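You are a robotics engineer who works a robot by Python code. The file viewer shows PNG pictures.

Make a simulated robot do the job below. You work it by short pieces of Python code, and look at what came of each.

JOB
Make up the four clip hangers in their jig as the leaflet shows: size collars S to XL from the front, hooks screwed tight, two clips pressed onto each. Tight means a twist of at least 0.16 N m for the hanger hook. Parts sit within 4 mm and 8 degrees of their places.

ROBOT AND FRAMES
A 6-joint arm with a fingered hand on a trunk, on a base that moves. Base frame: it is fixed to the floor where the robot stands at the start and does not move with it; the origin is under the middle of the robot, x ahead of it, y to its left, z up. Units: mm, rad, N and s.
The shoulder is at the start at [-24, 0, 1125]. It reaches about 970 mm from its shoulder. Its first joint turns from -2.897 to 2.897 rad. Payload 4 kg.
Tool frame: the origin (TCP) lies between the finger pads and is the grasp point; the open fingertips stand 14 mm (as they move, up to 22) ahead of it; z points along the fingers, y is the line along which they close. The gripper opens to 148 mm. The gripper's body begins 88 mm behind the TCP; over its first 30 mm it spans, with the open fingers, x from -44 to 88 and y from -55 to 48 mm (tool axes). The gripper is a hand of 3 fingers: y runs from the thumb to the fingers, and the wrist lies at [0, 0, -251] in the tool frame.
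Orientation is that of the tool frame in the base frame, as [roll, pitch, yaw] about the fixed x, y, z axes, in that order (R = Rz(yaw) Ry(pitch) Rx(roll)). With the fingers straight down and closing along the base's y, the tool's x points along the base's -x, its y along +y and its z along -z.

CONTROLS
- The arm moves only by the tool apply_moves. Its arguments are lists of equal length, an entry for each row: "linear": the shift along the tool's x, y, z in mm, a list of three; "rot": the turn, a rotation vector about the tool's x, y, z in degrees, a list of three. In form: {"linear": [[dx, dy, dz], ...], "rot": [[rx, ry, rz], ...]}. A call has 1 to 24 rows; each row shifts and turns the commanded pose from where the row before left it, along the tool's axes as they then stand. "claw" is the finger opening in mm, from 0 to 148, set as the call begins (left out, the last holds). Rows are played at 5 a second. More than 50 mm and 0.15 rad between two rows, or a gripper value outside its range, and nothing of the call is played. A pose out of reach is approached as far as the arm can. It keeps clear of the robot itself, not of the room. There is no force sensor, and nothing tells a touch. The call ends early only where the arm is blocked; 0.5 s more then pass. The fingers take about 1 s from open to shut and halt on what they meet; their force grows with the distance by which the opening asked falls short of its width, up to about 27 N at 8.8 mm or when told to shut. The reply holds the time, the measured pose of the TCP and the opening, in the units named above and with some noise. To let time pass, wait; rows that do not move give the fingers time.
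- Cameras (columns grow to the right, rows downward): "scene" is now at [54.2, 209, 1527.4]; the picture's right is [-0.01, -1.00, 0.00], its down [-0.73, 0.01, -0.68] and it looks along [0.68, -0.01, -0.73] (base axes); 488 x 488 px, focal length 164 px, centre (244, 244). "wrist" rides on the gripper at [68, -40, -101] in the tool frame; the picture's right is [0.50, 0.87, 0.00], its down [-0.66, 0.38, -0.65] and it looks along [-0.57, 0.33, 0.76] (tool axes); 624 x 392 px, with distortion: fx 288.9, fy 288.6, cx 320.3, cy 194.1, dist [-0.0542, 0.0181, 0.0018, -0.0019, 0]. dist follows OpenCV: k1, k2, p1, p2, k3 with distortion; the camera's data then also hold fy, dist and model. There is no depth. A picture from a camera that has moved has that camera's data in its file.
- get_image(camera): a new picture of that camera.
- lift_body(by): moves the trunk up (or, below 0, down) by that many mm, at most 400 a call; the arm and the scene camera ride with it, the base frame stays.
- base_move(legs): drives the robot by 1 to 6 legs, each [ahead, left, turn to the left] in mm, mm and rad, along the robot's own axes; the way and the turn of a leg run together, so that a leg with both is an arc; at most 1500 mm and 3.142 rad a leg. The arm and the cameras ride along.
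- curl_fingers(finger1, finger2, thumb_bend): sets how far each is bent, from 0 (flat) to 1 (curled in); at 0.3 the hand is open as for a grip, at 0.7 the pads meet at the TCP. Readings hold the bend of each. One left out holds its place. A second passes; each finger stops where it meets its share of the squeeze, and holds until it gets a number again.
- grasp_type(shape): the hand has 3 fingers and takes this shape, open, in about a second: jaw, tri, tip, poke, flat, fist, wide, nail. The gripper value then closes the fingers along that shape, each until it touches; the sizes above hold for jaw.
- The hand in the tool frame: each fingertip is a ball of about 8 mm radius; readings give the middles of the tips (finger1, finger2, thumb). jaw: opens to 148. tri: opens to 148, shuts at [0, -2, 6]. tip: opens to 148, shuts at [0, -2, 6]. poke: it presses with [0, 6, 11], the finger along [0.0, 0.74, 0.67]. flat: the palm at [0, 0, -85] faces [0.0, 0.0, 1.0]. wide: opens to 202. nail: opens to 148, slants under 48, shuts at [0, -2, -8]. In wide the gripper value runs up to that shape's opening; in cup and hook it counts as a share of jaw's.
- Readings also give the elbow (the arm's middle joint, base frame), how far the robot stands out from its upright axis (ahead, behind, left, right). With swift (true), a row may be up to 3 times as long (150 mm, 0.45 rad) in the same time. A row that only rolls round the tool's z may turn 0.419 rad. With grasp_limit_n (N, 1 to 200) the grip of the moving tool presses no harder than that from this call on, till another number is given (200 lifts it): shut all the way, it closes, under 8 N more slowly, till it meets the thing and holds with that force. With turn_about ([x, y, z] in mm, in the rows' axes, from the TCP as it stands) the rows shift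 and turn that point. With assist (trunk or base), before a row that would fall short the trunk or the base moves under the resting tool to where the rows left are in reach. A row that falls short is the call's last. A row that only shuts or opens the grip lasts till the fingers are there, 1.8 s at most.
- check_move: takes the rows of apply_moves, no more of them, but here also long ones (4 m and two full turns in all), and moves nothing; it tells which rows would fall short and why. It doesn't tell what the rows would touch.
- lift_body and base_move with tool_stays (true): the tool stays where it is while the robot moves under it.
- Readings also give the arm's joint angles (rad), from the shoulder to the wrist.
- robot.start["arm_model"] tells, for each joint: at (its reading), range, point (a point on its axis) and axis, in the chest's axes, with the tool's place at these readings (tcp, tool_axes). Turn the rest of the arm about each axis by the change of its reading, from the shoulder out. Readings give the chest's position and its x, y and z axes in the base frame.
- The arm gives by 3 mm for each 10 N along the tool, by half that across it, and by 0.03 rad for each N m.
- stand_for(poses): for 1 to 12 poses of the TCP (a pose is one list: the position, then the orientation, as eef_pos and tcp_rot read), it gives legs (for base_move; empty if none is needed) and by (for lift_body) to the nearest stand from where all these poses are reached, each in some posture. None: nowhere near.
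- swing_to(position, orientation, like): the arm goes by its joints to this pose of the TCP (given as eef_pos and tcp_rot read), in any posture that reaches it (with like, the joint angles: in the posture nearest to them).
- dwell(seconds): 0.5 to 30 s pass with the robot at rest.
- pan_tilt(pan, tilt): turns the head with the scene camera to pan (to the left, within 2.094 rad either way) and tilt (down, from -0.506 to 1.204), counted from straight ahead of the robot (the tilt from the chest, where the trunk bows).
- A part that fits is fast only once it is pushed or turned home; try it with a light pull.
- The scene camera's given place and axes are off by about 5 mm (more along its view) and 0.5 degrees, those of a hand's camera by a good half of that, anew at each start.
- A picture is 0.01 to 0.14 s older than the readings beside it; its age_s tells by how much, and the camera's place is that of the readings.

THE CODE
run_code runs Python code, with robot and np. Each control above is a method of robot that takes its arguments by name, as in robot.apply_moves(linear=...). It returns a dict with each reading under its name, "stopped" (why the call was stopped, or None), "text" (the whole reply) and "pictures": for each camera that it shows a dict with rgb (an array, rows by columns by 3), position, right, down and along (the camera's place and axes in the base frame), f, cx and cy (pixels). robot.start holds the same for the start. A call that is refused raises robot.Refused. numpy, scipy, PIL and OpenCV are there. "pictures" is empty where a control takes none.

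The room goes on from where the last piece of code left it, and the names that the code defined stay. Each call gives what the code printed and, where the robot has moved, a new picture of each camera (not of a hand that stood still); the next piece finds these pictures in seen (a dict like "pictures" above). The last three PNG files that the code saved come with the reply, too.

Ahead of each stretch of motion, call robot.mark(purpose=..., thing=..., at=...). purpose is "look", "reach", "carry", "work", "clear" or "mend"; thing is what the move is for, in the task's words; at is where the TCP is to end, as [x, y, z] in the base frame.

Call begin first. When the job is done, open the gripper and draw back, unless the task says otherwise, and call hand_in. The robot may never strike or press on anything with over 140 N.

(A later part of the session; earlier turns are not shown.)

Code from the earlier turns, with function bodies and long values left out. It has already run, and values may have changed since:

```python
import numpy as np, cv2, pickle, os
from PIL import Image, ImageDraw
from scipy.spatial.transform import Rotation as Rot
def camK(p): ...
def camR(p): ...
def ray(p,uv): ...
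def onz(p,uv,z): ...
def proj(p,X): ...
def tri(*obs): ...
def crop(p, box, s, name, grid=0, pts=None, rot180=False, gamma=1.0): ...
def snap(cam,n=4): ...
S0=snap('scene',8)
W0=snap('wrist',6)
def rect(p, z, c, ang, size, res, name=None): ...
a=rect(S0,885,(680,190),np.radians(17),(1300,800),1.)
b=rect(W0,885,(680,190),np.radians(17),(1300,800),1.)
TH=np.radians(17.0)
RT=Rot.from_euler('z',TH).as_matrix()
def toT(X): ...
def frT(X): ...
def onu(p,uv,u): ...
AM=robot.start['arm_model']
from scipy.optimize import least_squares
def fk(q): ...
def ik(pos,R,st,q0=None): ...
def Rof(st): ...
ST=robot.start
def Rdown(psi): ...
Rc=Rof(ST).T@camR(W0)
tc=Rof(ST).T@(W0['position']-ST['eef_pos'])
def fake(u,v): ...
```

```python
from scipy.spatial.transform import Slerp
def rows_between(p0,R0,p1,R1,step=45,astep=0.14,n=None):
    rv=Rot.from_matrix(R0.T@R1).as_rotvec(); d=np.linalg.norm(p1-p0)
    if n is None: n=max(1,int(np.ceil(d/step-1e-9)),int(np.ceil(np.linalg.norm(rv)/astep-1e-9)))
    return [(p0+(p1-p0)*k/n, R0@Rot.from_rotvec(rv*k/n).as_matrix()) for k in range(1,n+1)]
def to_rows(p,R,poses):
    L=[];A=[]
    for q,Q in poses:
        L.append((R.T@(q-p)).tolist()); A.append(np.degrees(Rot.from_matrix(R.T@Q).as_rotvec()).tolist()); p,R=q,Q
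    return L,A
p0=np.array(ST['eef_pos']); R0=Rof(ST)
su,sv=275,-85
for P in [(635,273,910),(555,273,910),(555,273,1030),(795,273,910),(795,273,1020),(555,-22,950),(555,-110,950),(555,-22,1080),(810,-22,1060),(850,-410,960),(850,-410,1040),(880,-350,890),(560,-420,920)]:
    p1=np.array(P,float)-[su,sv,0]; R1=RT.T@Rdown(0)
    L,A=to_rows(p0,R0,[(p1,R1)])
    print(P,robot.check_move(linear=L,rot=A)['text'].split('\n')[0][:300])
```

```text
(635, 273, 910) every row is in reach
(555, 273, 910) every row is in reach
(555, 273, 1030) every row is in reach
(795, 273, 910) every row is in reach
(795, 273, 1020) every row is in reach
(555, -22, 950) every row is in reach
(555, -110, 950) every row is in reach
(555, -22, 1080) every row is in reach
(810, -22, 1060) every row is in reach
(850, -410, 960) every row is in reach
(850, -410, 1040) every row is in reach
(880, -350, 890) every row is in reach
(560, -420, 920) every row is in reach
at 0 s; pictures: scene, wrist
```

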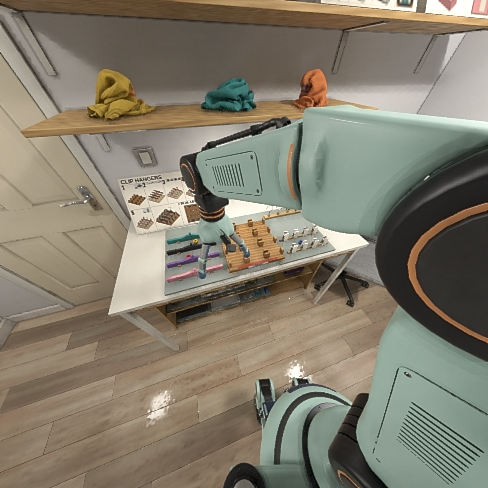

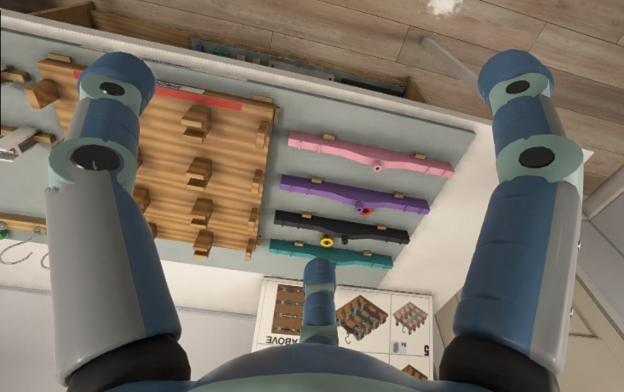

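```python
def onv(p,uv,v):
    o,d=ray(p,uv); o=toT(o); d=toT(d); return o+d*(v-o[1])/d[1]
BL=toT(onz(W0,(426,294),880)); BR=toT(onz(W0,(263.5,276),880)); print(BL,BR, toT(onz(S0,(137.5,234.5),880)))
TL=onv(S0,(117,179),toT(onz(S0,(137.5,234.5),880))[1]); print(TL)
Rc0=np.array([[0.5,0.866,0],[-0.6555,0.3785,-0.6535],[-0.566,0.3268,0.757]]).T; tc0=np.array([68,-40,-101.])
def cam_at(p,R):
    c=dict(W0); M=R@Rc0; c['position']=p+R@tc0; c['right'],c['down'],c['along']=M.T; return c
def look_pose(camT,az,el):
    a=np.array([np.cos(el)*np.cos(az),np.cos(el)*np.sin(az),np.sin(el)])
    r=np.array([-np.sin(az),np.cos(az),0]); d=np.cross(a,r)
    M=RT@np.array([r,d,a]).T; R=M@Rc0.T; U,S,V=np.linalg.svd(R); R=U@V
    return frT(camT)-R@tc0,R
pL,RL=look_pose([580,320,1140],np.radians(3),np.radians(-10))
cs=[BL,BR,[TL[0],BR[1],TL[2]],[TL[0],BL[1],TL[2]]]
print(proj(cam_at(pL,RL),frT(cs)), toT(pL))
q,e,pts=ik(pL,RL,fake(su,sv)); print(np.round(q,2).tolist(),e,toT(pts[3]),toT(pts[5]))
p1=toT(pL)-[su,sv,0]+[-1.6,-2,0]; R1=RT.T@RL
L,A=to_rows(p0,R0,rows_between(p0,R0,p1,R1)); print(len(L),p1)
print(robot.check_move(linear=L,rot=A)['text'])
```

```text
[909.5 527.1 880. ] [918. 145. 880.] [939.9 556.5 880. ]
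[1089.4  556.5 1137.5]
[[460.3  48.7]
 [172.9  42.4]
 [203.  243.2]
 [421.  243.2]] [ 704.8  327.2 1111.6]
[-0.98, 0.34, 0.0, 1.7, -0.96, 0.8, 0.47] 2.6115618769699994e-13 [ 384.5   48.  1451.6] [ 546.6  319.  1305.9]
6 [ 428.2  410.2 1111.6]
every row is in reach
fingertips at the last pose, as now bent (base frame): [[397.0, 480.0, 1080.0], [496.0, 414.0, 1158.0], [404.0, 338.0, 1080.0]]
at 0 s; pictures: scene, wrist
```

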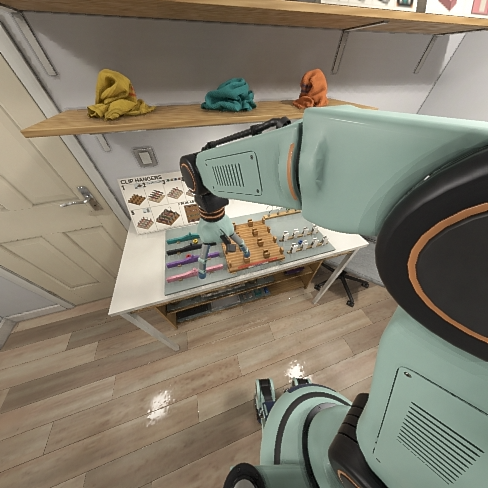

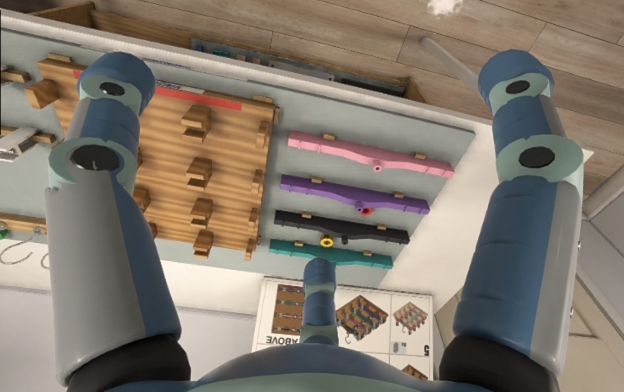

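```python
PICS={'S0':S0,'W0':W0}
robot.mark(purpose='look',thing='leaflet',at=p1.tolist())
r=robot.apply_moves(linear=L,rot=A); print(r['text'])
PICS['W1']=snap('wrist',4); PICS['W1']['st']={k:v for k,v in r.items() if k!='pictures'}
x0,y0,h0=r['robot x, y, heading']
g=frT([su,sv,0])[:2]-[x0,y0]; th=TH-h0
g=Rot.from_euler('z',-h0).as_matrix()[:2,:2]@g
V=np.array([[np.sin(th),-(1-np.cos(th))],[1-np.cos(th),np.sin(th)]])/th
leg=np.linalg.solve(V,g).tolist()+[float(th)]; print(leg)
robot.mark(purpose='reach',thing='hanger bodies and jig on the bench',at=pL.tolist())
r=robot.base_move(legs=[leg]); print(r['text']); ST=r
PICS['W2']=snap('wrist',6); PICS['W2']['st']={k:v for k,v in r.items() if k!='pictures'}
PICS['S2']=snap('scene',6)
crop(PICS['W2'],(150,20,480,270),5,'a.png',rot180=True)
crop(PICS['S2'],(0,0,488,488),3,'b.png',grid=20)
```

```text
clock: 1.7
eef_pos: [429.4, 410.2, 1109.3]
tcp_rot: [2.759, 0.577, 2.561]
grip_width: 148.2
shape: jaw
bend: [0.3, 0.3, 0.3]
fingertips: [[70.7, 41.4, 5.7], [-71.1, 40.6, 6.0], [0.0, -82.3, 5.8]]
joint angles: [-0.981, 0.333, 0.0, 1.712, -0.956, 0.798, 0.468]
elbow: [106.8, 131.5, 1453.9]
joints allow a turn about the tool's z of: [2.443, -3.491]
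trunk travel left (down, up): [-275.0, 42.0]
robot x, y, heading: [-1.6, -2.0, 0.001]
stands out: [507.0, 278.0, 491.0, 260.0]
chest position: [-54.3, -0.3, 1129.5]
chest axes: [[0.9912, 0.0, -0.1322], [0.0, 1.0, 0.0], [0.1322, 0.0, 0.9912]]
head pan, tilt: [-0.012, 0.822]
[287.4464755923396, -41.97318783024462, 0.29570597283903605]
clock: 4.1
eef_pos: [580.0, 517.9, 1110.0]
tcp_rot: [2.758, 0.578, 2.861]
grip_width: 148.2
shape: jaw
bend: [0.3, 0.3, 0.3]
fingertips: [[70.7, 41.4, 5.7], [-71.1, 40.6, 6.0], [0.0, -82.3, 5.8]]
joint angles: [-0.981, 0.332, 0.0, 1.714, -0.956, 0.796, 0.468]
elbow: [352.3, 155.7, 1450.2]
trunk travel left (down, up): [-275.0, 42.0]
robot x, y, heading: [285.2, 0.9, 0.295]
stands out: [508.0, 278.0, 491.0, 260.0]
chest position: [239.3, -14.0, 1130.2]
chest axes: [[0.9478, 0.29, -0.1326], [-0.2926, 0.9562, 0.0001], [0.1268, 0.0387, 0.9912]]
head pan, tilt: [-0.012, 0.824]
at 4 s; pictures: scene, wrist, a.png, b.png
```

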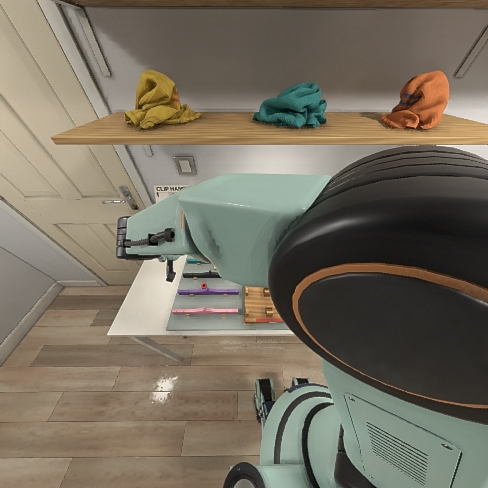

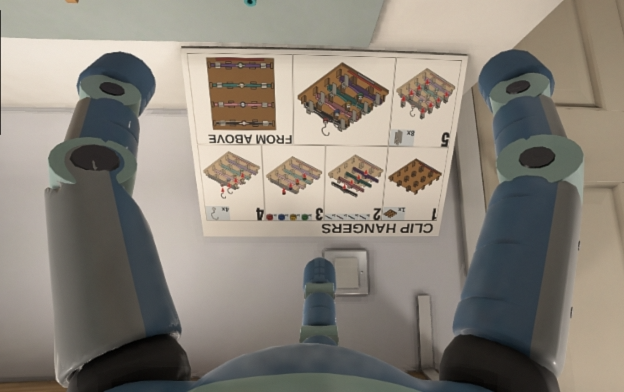

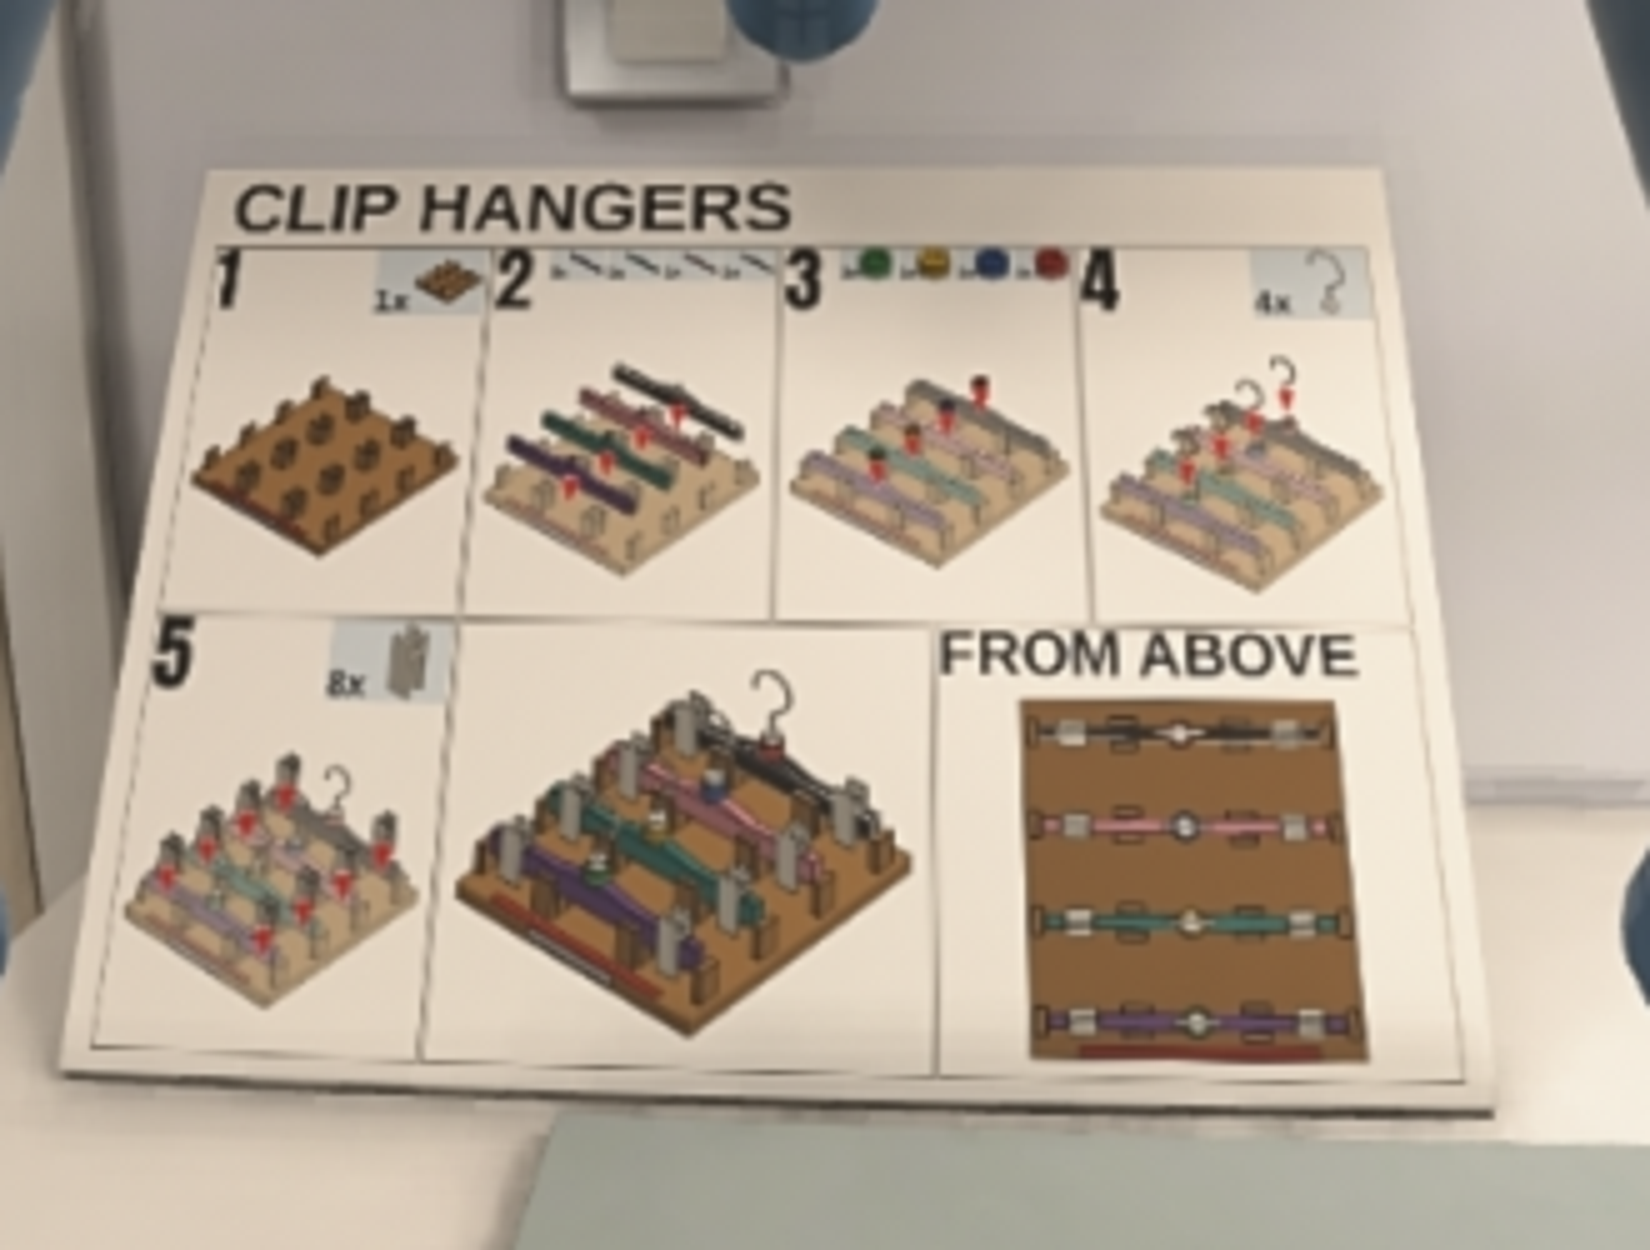

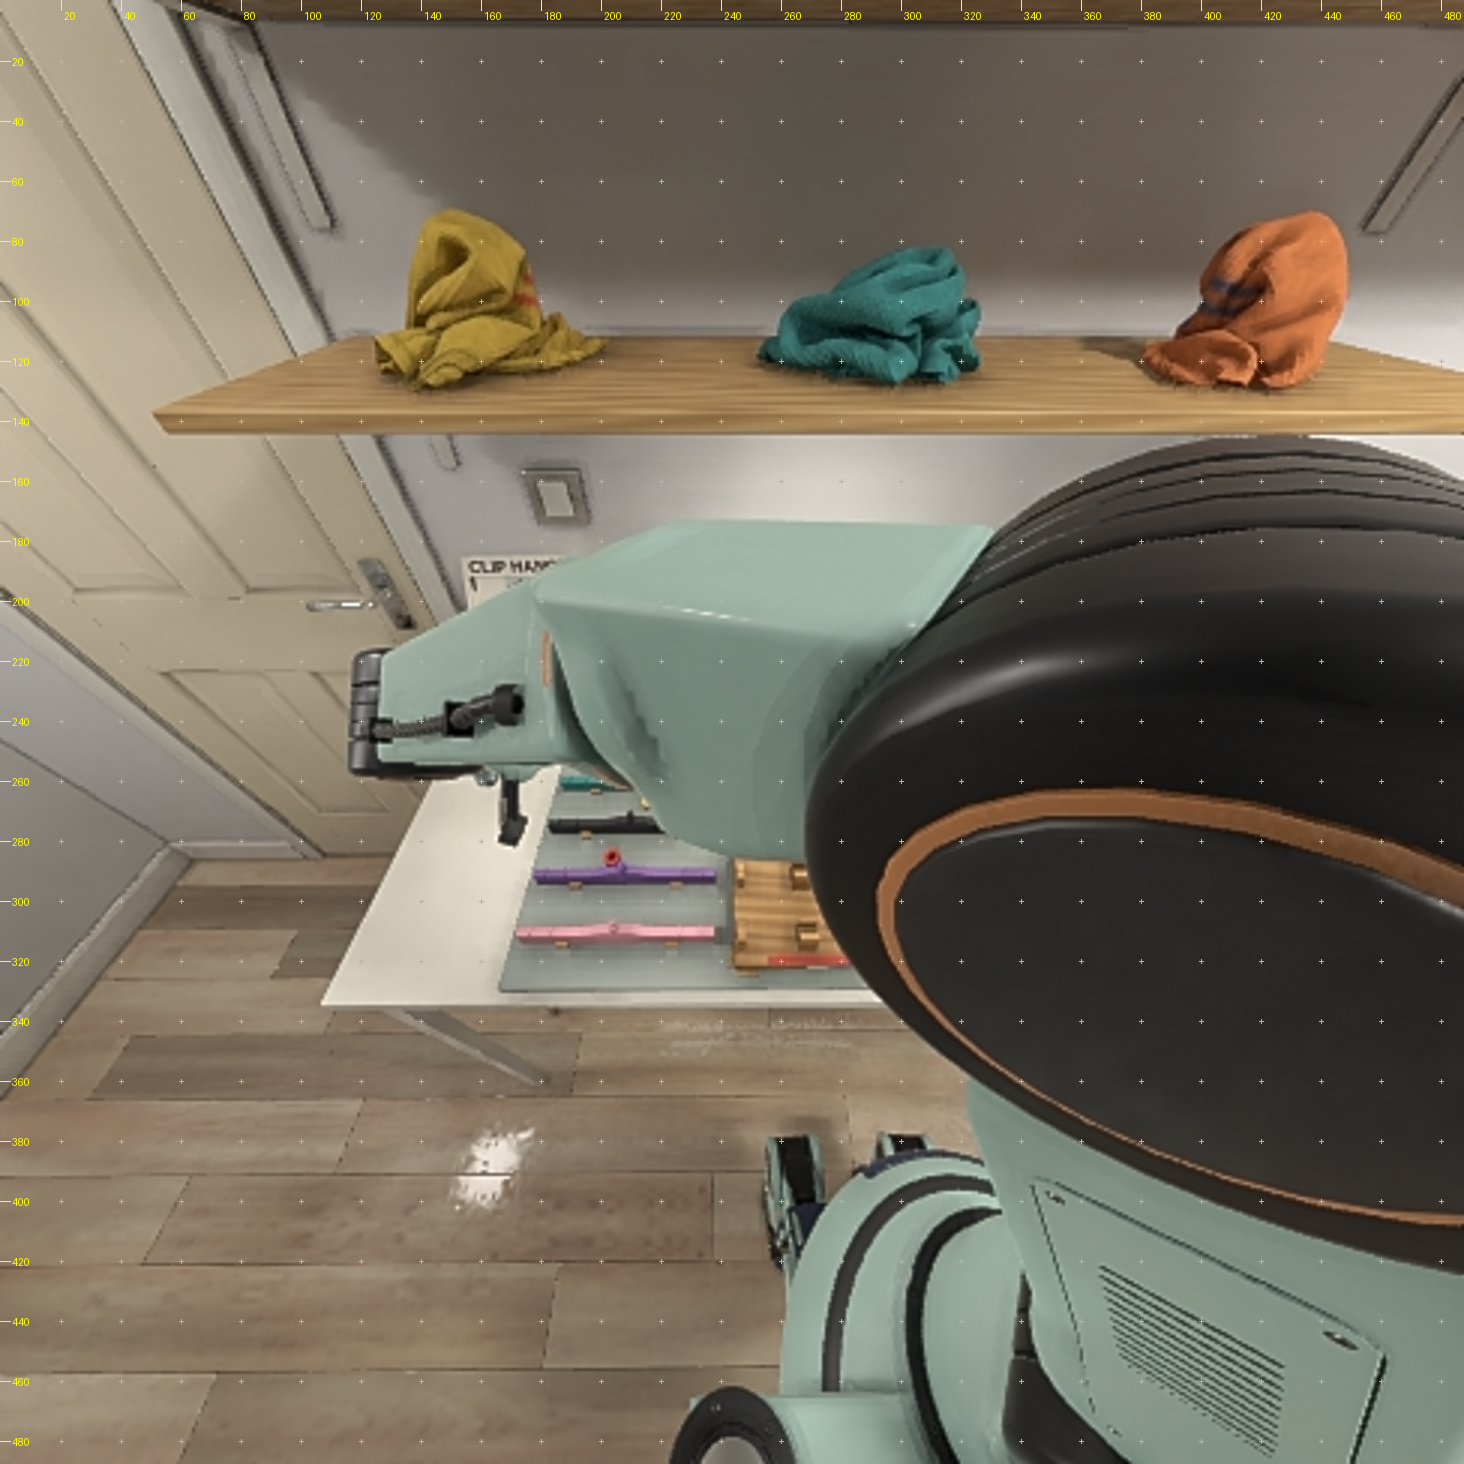

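```python
S2=PICS['S2'];W2=PICS['W2'];W1=PICS['W1']
def triT(*o):
    X,e=tri(*o); return toT(X),e
print('shelf top',triT((S0,(21,131)),(S2,(50.5,137.5))))
print('shelf bot',triT((S0,(25,137)),(S2,(55,144))))
print('shelf back',triT((S0,(64,110)),(S2,(111,112))))
print('table corner',triT((S0,(108.5,314)),(S2,(106.5,334))))
print('mat corner',triT((S0,(164.5,294.8)),(S2,(165.7,329.5))))
print('mat corner',triT((W0,(475,133)),(S2,(165.7,329.5))))
print('leaflet BL',triT((W0,(426,294)),(W2,(467.5,55.5))))
print('leaflet BR',triT((W0,(263.5,276)),(W2,(181,47))))
for k in ('W1','W2'):
    p=PICS[k]; R=Rof(p['st']); print(R.T@(p['position']-p['st']['eef_pos']), np.round((R.T@camR(p)).T,4).tolist())
crop(W1,(0,0,624,392),2.5,'a.png',grid=20)
crop(W2,(190,50,400,150),8,'b.png',rot180=True)
```

```text
shelf top (array([ 822.4,  613.9, 1405.6]), [0.3, 0.3])
shelf bot (array([ 825.5,  618. , 1390.4]), [0.7, 0.7])
shelf back (array([1094.5,  599.2, 1416.1]), [0.6, 0.6])
table corner (array([503.8, 624.3, 863.8]), [1.8, 1.8])
mat corner (array([513.6, 409. , 875. ]), [0.8, 0.8])
mat corner (array([521.2, 427. , 837.9]), [3.2, 3.2])
leaflet BL (array([1004.1,  597.2,  816.5]), [3.2, 3.2])
leaflet BR (array([945.8, 145. , 863.4]), [1.0, 1.0])
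[  69.4  -39.5 -102. ] [[0.4985, 0.8669, 0.0035], [-0.654, 0.3787, -0.6549], [-0.569, 0.3242, 0.7557]]
[  69.3  -38.  -100.8] [[0.4974, 0.8675, 0.0015], [-0.6562, 0.3774, -0.6534], [-0.5674, 0.324, 0.757]]
at 4 s; pictures: a.png, b.png
```

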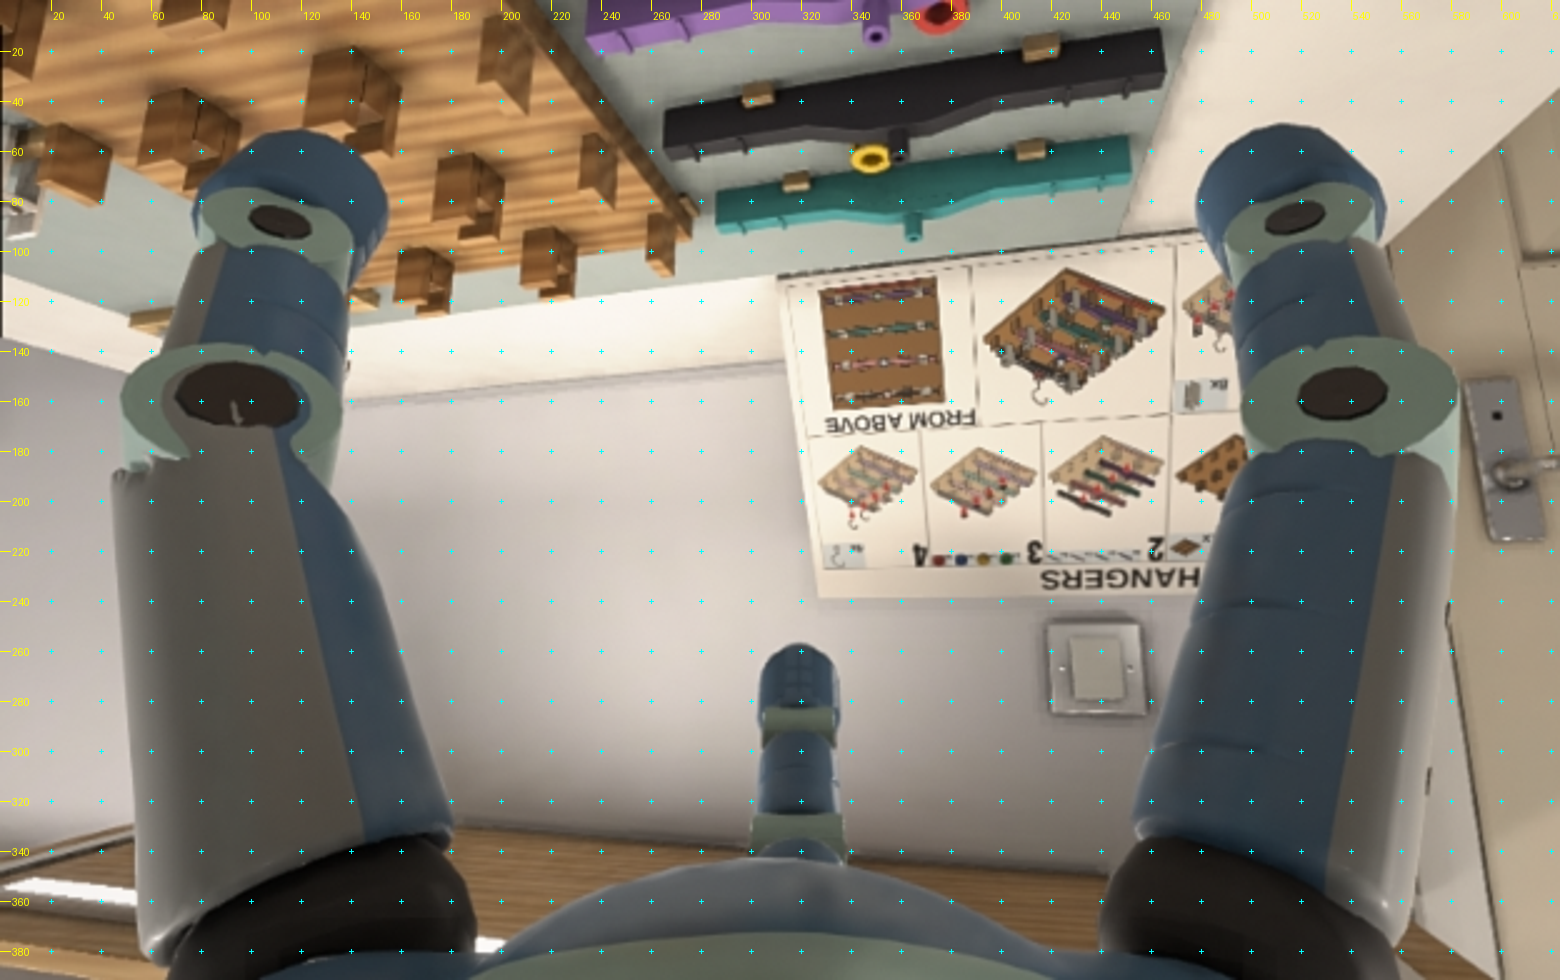

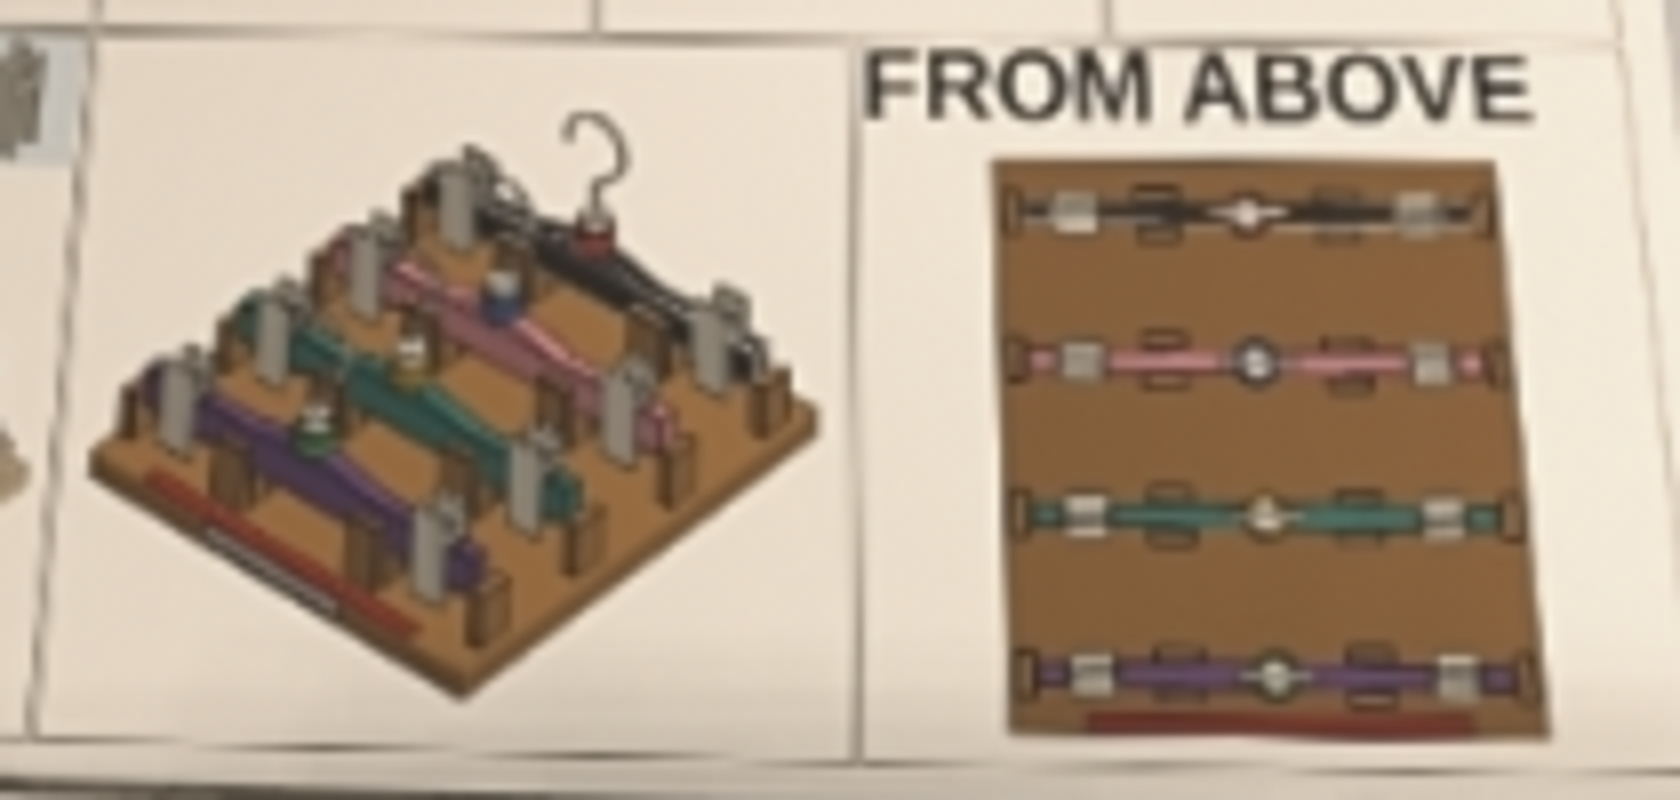

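```python
print('purple boss',triT((W0,(359,209.3)),(W1,(349.8,14.2))))
print('black boss',triT((W0,(344.5,242)),(W1,(358.7,62.5))))
print('yellow',triT((W0,(326.3,242)),(W1,(347.8,62.8))))
print('red',triT((W0,(365,210.3)),(W1,(374.5,5))))
print('teal boss',triT((W2,(251,2)),(W1,(364.5,94))))
print('black R bottom front',triT((W0,(275.3,209.5)),(W1,(265,43.5))))
print('black L bottom front',triT((W0,(406,230)),(W1,(463,11))))
print('teal R bottom front',triT((W0,(270.3,238.7)),(W1,(285.5,76))))
print('teal L bottom front',triT((W0,(390.5,256)),(W1,(451,54))))
print('leaflet BR',triT((W0,(263.5,276)),(W2,(181,47)),(W1,(310.5,110))))
```

```text
purple boss (array([641.9, 267.5, 922.3]), [0.1, 0.1])
black boss (array([719.3, 267.1, 922.5]), [0.4, 0.4])
yellow (array([765.4, 247.6, 888.6]), [0.5, 0.5])
red (array([669.5, 290.3, 891.1]), [0.2, 0.2])
teal boss (array([820. , 265.7, 907.7]), [1.1, 1.1])
black R bottom front (array([715.8, 144.9, 876.1]), [0.3, 0.3])
black L bottom front (array([713.4, 387.4, 877.4]), [0.2, 0.2])
teal R bottom front (array([792.6, 145.1, 877.3]), [0.8, 0.8])
teal L bottom front (array([792.4, 388.6, 877.3]), [0.5, 0.5])
leaflet BR (array([946.5, 143.8, 861.8]), [1.4, 1.9, 2.6])
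at 4 s; pictures: none, as the robot has not moved
```

```python
CP=[np.array(ST['eef_pos'],float),Rof(ST)]
LOG=[]
def meas(r=None):
    r=r or ST; return np.array(r['eef_pos'],float),Rof(r)
def campose(p):
    R=camR(p)@Rc0n.T; return np.array(p['position'])-R@tc0,R
U_,S_,V_=np.linalg.svd(Rc0); Rc0n=U_@V_
def angT(R):
    # psi of tool y (deg) and tilt of tool z toward u,v (deg)
    y=toT(R[:,1]); z=toT(R[:,2]); return np.round([np.degrees(np.arctan2(y[1],y[0])),np.degrees(z[0]),np.degrees(z[1])],2).tolist()
def report(r):
    p,R=meas(r)
    s=f"t={r['clock']} cmd {toT(CP[0])} {angT(CP[1])} | eef {toT(p)} {angT(R)}"
    if r.get('pictures') and 'wrist' in r['pictures']:
        p2,R2=campose(r['pictures']['wrist']); s+=f" | cam {toT(p2)} {angT(R2)}"
    print(s); print('   w',r['grip_width'],'tips',r['fingertips'],'q',r['joint angles'],'stopped',r['stopped'])
def play(poses,verbose=True,**kw):
    global ST
    for i in range(0,len(poses),24):
        ch=poses[i:i+24]
        L,A=to_rows(CP[0],CP[1],ch)
        r=robot.apply_moves(linear=L,rot=A,**kw); ST=r
        CP[0],CP[1]=ch[-1][0].copy(),ch[-1][1].copy()
        LOG.append((CP[0].copy(),CP[1].copy(),{k:v for k,v in r.items() if k!='pictures'},{k:v for k,v in r['pictures'].get('wrist',{}).items() if k!='rgb'}))
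        if verbose: report(r)
        if r['stopped']: print(r['text']); break
    return r
def path(wps,start=None):
    # wps: (T position, R or psi or None, step mm[, n])
    p,R=start or CP; out=[]
    for w in wps:
        q=frT(w[0]); Q=R if w[1] is None else (Rdown(w[1]) if np.isscalar(w[1]) else w[1])
        out+=rows_between(p,R,q,Q,step=w[2] if len(w)>2 else 45,n=w[3] if len(w)>3 else None); p,R=q,Q
    return out
def go(wps,**kw): return play(path(wps),**kw)
def mark(purpose,thing,atT): robot.mark(purpose=purpose,thing=thing,at=[round(float(x),1) for x in frT(atT)])
def keep(name,n=5):
    p=snap('wrist',n); p['st']={k:v for k,v in ST.items() if k!='pictures'}; p['cmd']=(CP[0].copy(),CP[1].copy()); PICS[name]=p; return p
mark('reach','purple hanger body',[642,267,897])
r=go([([642,267,1010],0)],claw=70)
W3=keep('W3')
crop(W3,(0,0,624,392),2.5,'a.png',grid=20)
```

```text
t=6.5 cmd [ 642.  267. 1010.] [0.0, 0.0, 0.0] | eef [ 641.3  268.  1008.7] [-0.26, -0.03, 0.11]
   w 70.4 tips [[37.6, 20.6, 4.3], [-37.2, 21.5, 5.7], [-0.1, -43.4, 5.4]] q [-0.763, 0.426, 0.0, 1.667, -0.112, 0.951, 0.827] stopped None
at 6 s; pictures: scene, wrist, a.png
```

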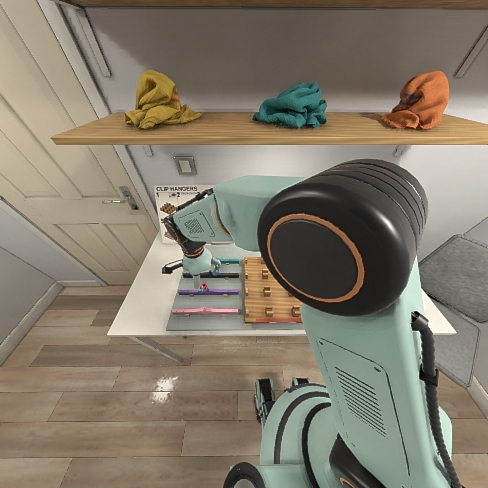

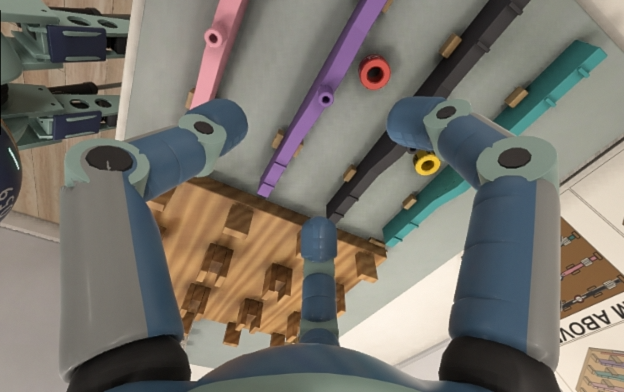

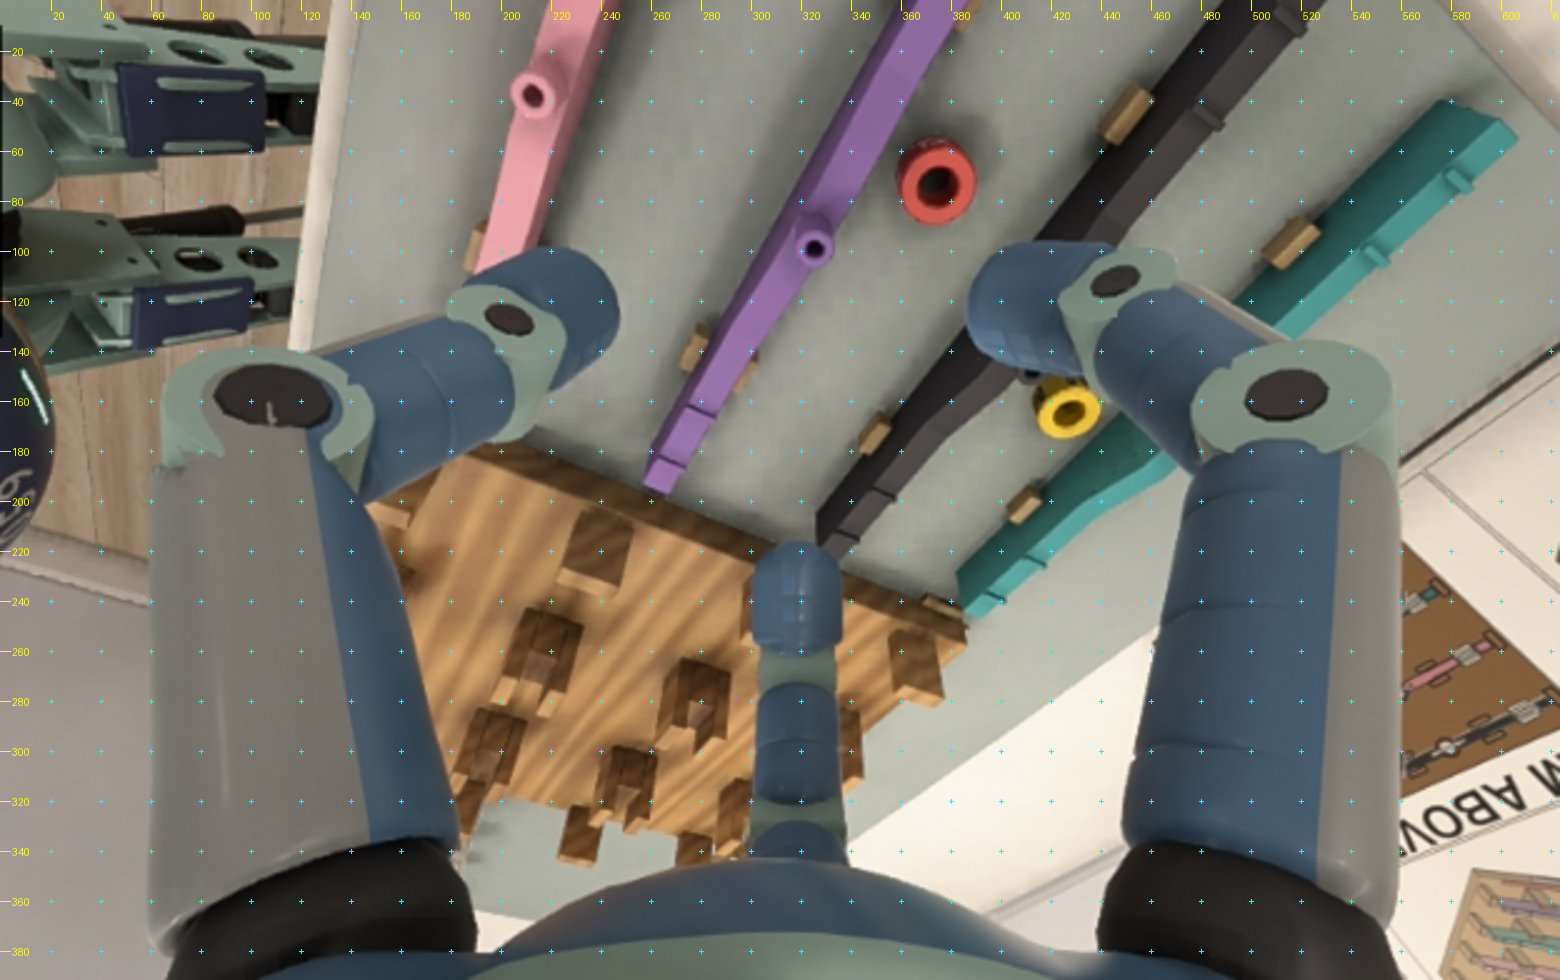

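```python
def ray_tool(uv):
    c=dict(W0); c['position']=tc0; c['right'],c['down'],c['along']=Rc0n.T; return ray(c,uv)
def on_finger(uv,ang,off):
    a=np.radians(ang); e=np.array([np.cos(a),np.sin(a),0]); n=np.array([-e[1],e[0],0])
    if n@tc0<0: n=-n
    o,d=ray_tool(uv); X=o+d*(off-o@n)/(d@n); return np.array([X@e,X[2]])
for nm,uv,off in [('distal pin',(445.5,111.7),9),('mid pin',(514,157),11),('tip front',(386,122),0),('tip low',(415,96),0),('distal low',(455,99),0),('mid outer',(556,160),0),('mid low',(525,135),0),('inner',(475,188),0),('base in',(449,325),0),('base out',(558,370),0)]:
    print(nm,on_finger(uv,30,off))
ct=dict(W0); ct['position']=tc0; ct['right'],ct['down'],ct['along']=Rc0n.T
print(proj(ct,ST['fingertips']))
print('purple boss',triT((W0,(359,209.3)),(W1,(349.8,14.2)),(W3,(325.2,98.7))))
print('pink boss',triT((W0,(377,168)),(W3,(212.7,37.7))))
print('yellow',triT((W0,(326.3,242)),(W1,(347.8,62.8)),(W3,(427,164))))
print('red',triT((W0,(365,210.3)),(W3,(374,74))))
crop(W3,(180,0,460,210),6,'a.png',grid=10)
crop(W3,(160,170,400,360),7,'b.png',grid=10,gamma=.8)
```

```text
distal pin [55.4 -6.2]
mid pin [ 61.3 -41.9]
tip front [34.5 21.7]
tip low [51.4 32.2]
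distal low [64. 14.]
mid outer [ 73.1 -37.7]
mid low [ 72.4 -23.4]
inner [ 51.7 -36.8]
base in [ 32.2 -72.5]
base out [ 47.5 -84.3]
[[411.6 130.6]
 [321.5 234.6]
 [230.3 130.6]]
purple boss (array([645.5, 268.6, 918.6]), [0.4, 1.6, 1.2])
pink boss (array([566.4, 269.2, 917.5]), [0.1, 0.1])
yellow (array([771.9, 248.8, 883.2]), [0.7, 2.3, 1.8])
red (array([675.9, 293.6, 883.9]), [0.3, 0.3])
at 6 s; pictures: a.png, b.png
```

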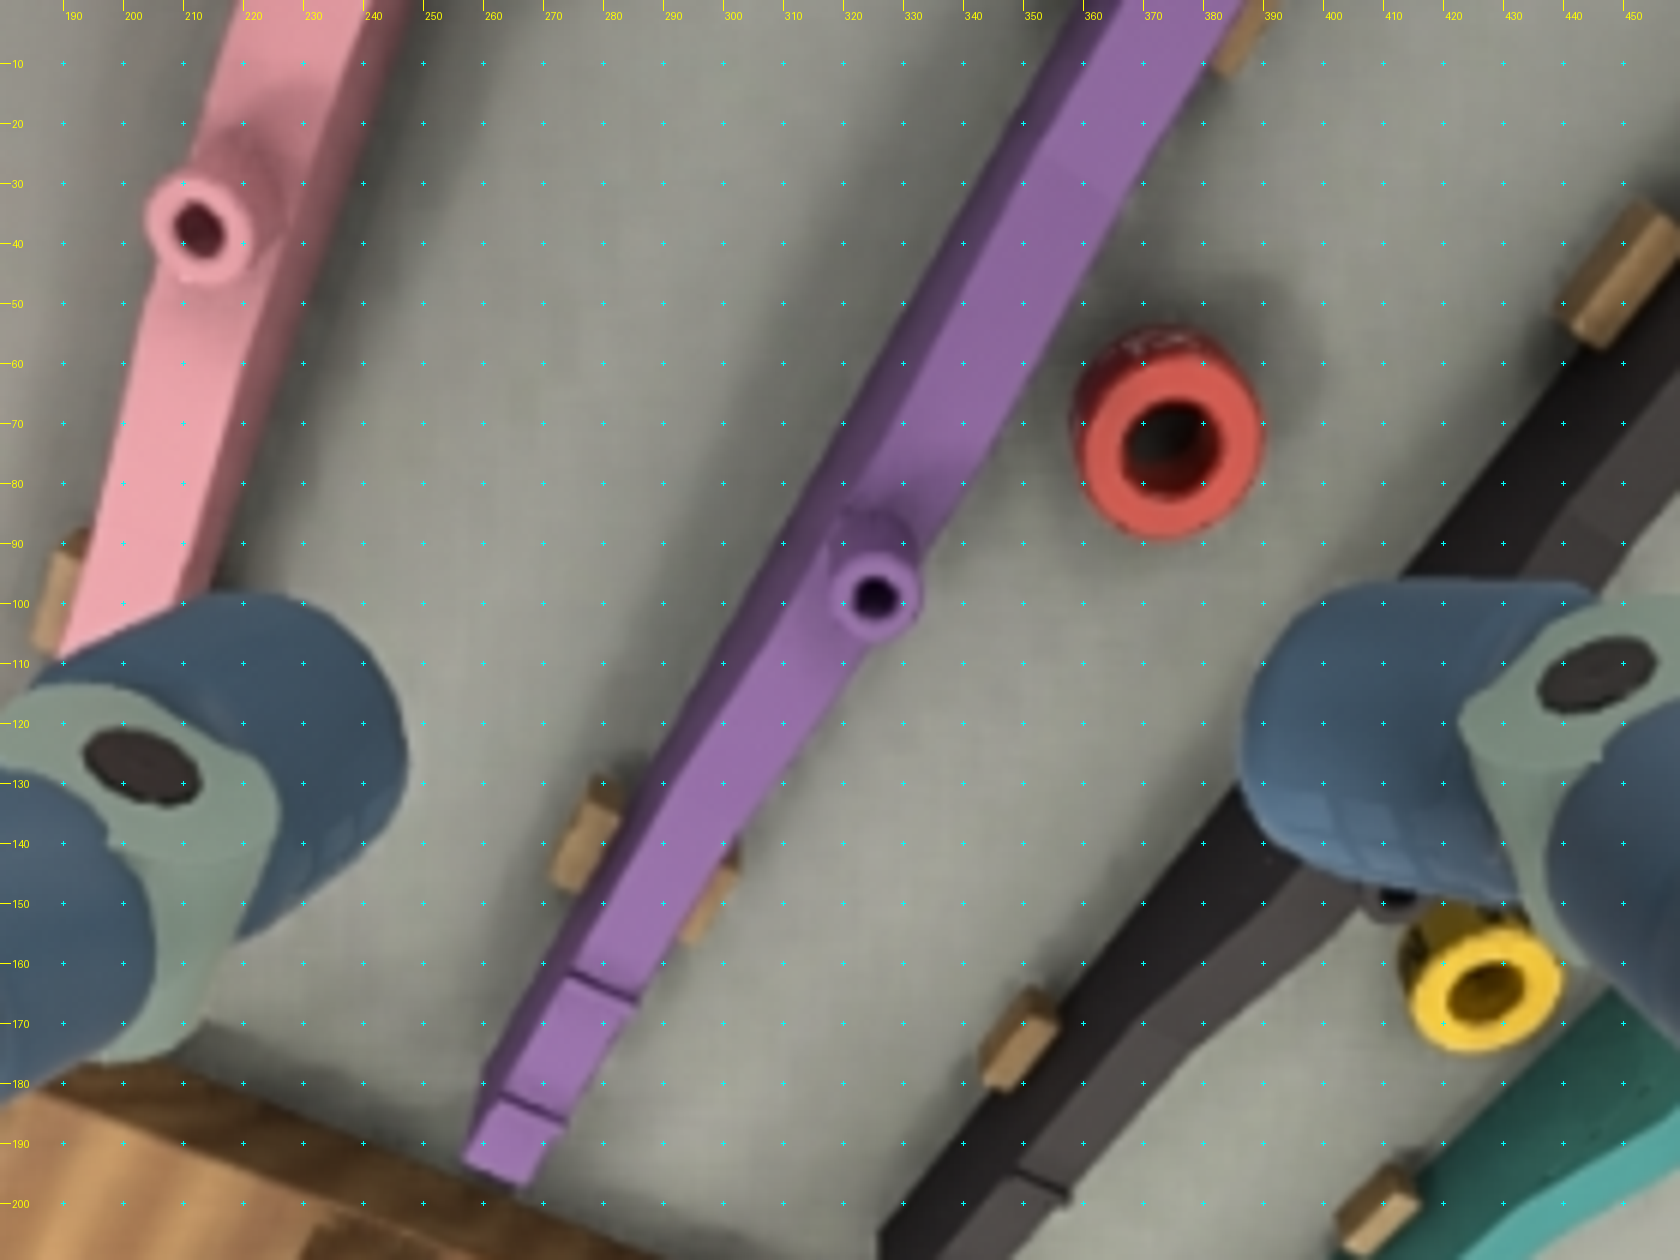

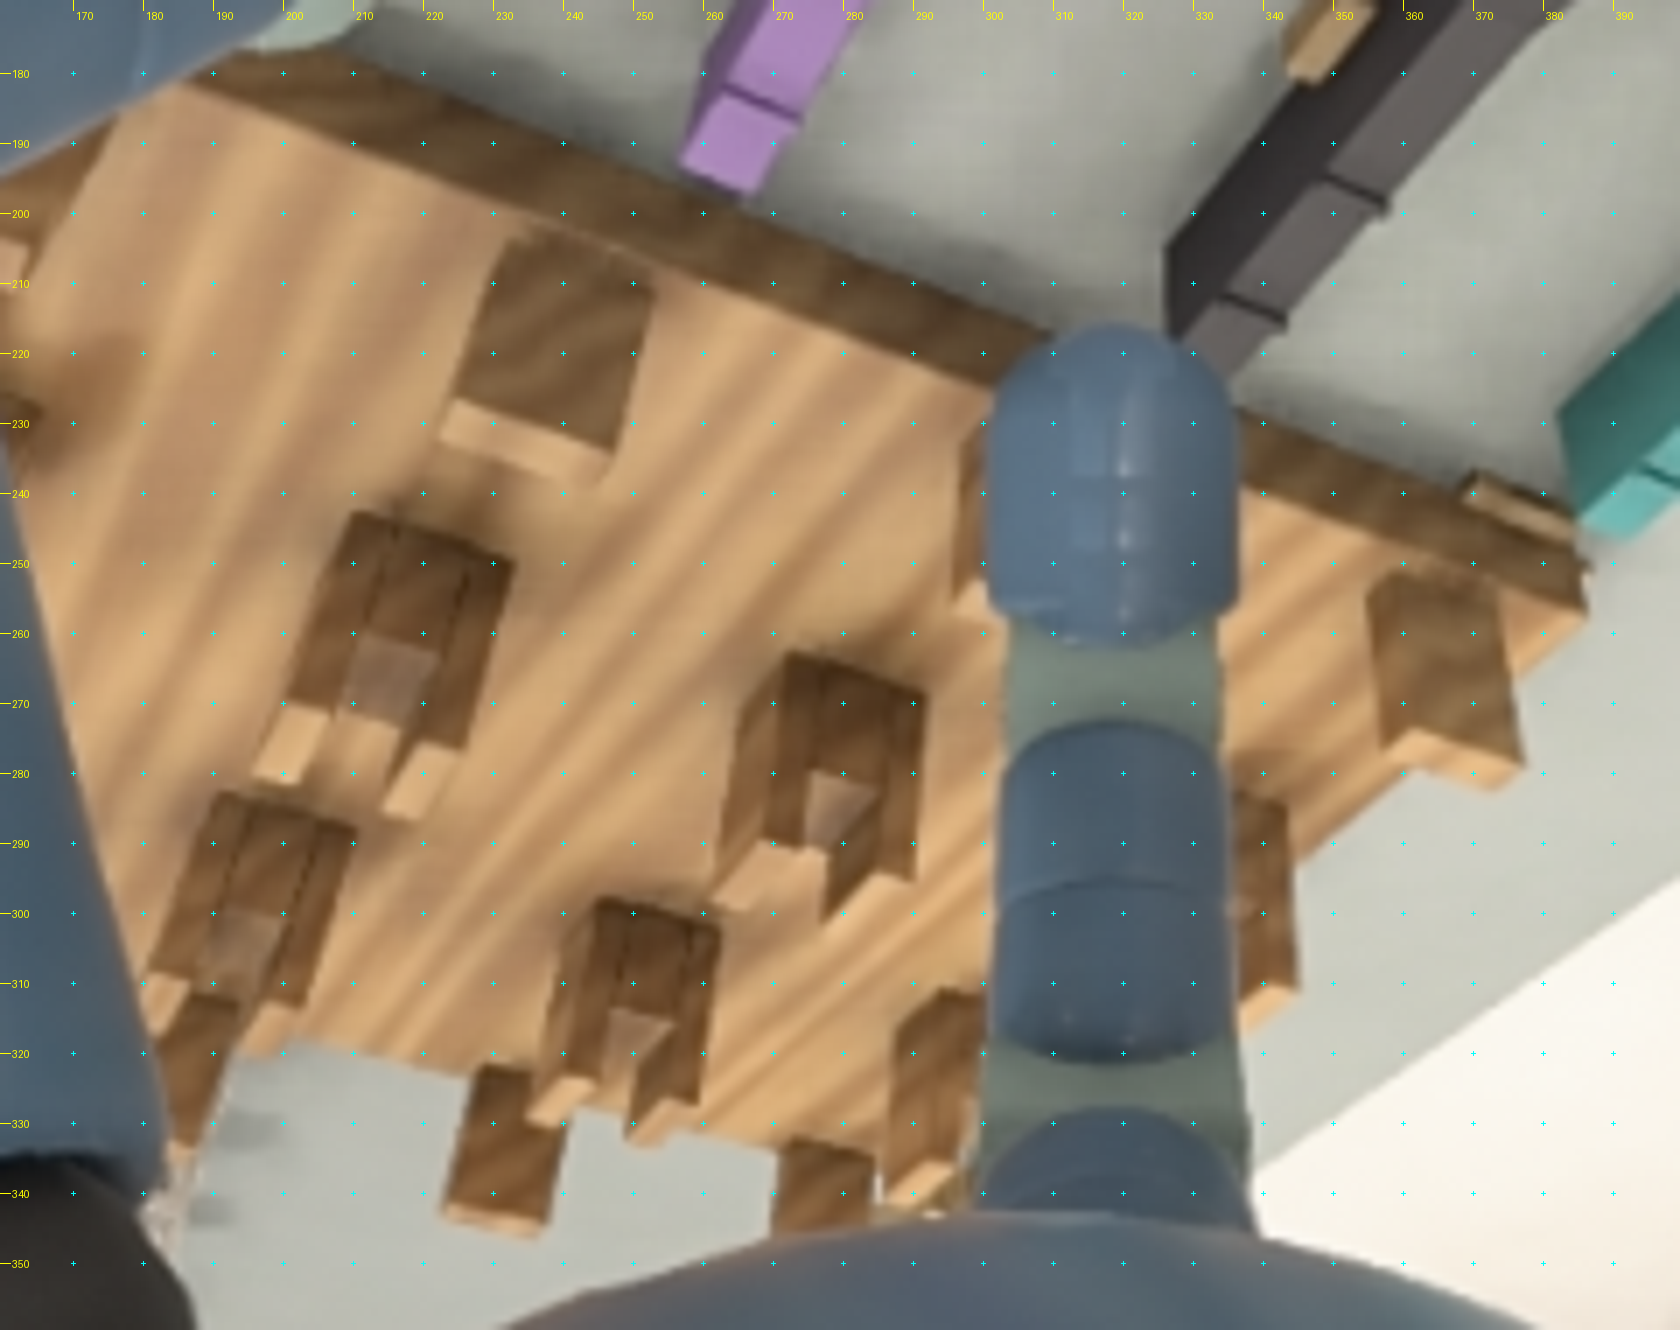

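```python
r=go([([650,267,942],0)],claw=42)
W4=keep('W4')
crop(W4,(170,40,470,260),5.5,'a.png',grid=10)
crop(W4,(120,200,420,360),5.5,'b.png',grid=10,gamma=.8)
print(campose(W4)[0]@RT, angT(campose(W4)[1]), campose(W3)[0]@RT, angT(campose(W3)[1]))
```

```text
t=7.3 cmd [650. 267. 942.] [0.0, 0.0, 0.0] | eef [651.7 268.2 942.9] [-0.14, 0.09, -0.06]
   w 42.4 tips [[21.1, 11.1, 3.9], [-20.6, 11.9, 4.1], [0.0, -24.8, 3.5]] q [-0.74, 0.539, 0.0, 1.691, -0.124, 0.817, 0.822] stopped None
[651.7 269.3 941.9] [-0.04, -0.01, -0.05] [ 642.5  268.7 1009.8] [-0.17, 0.2, 0.05]
at 7 s; pictures: scene, wrist, a.png, b.png
```

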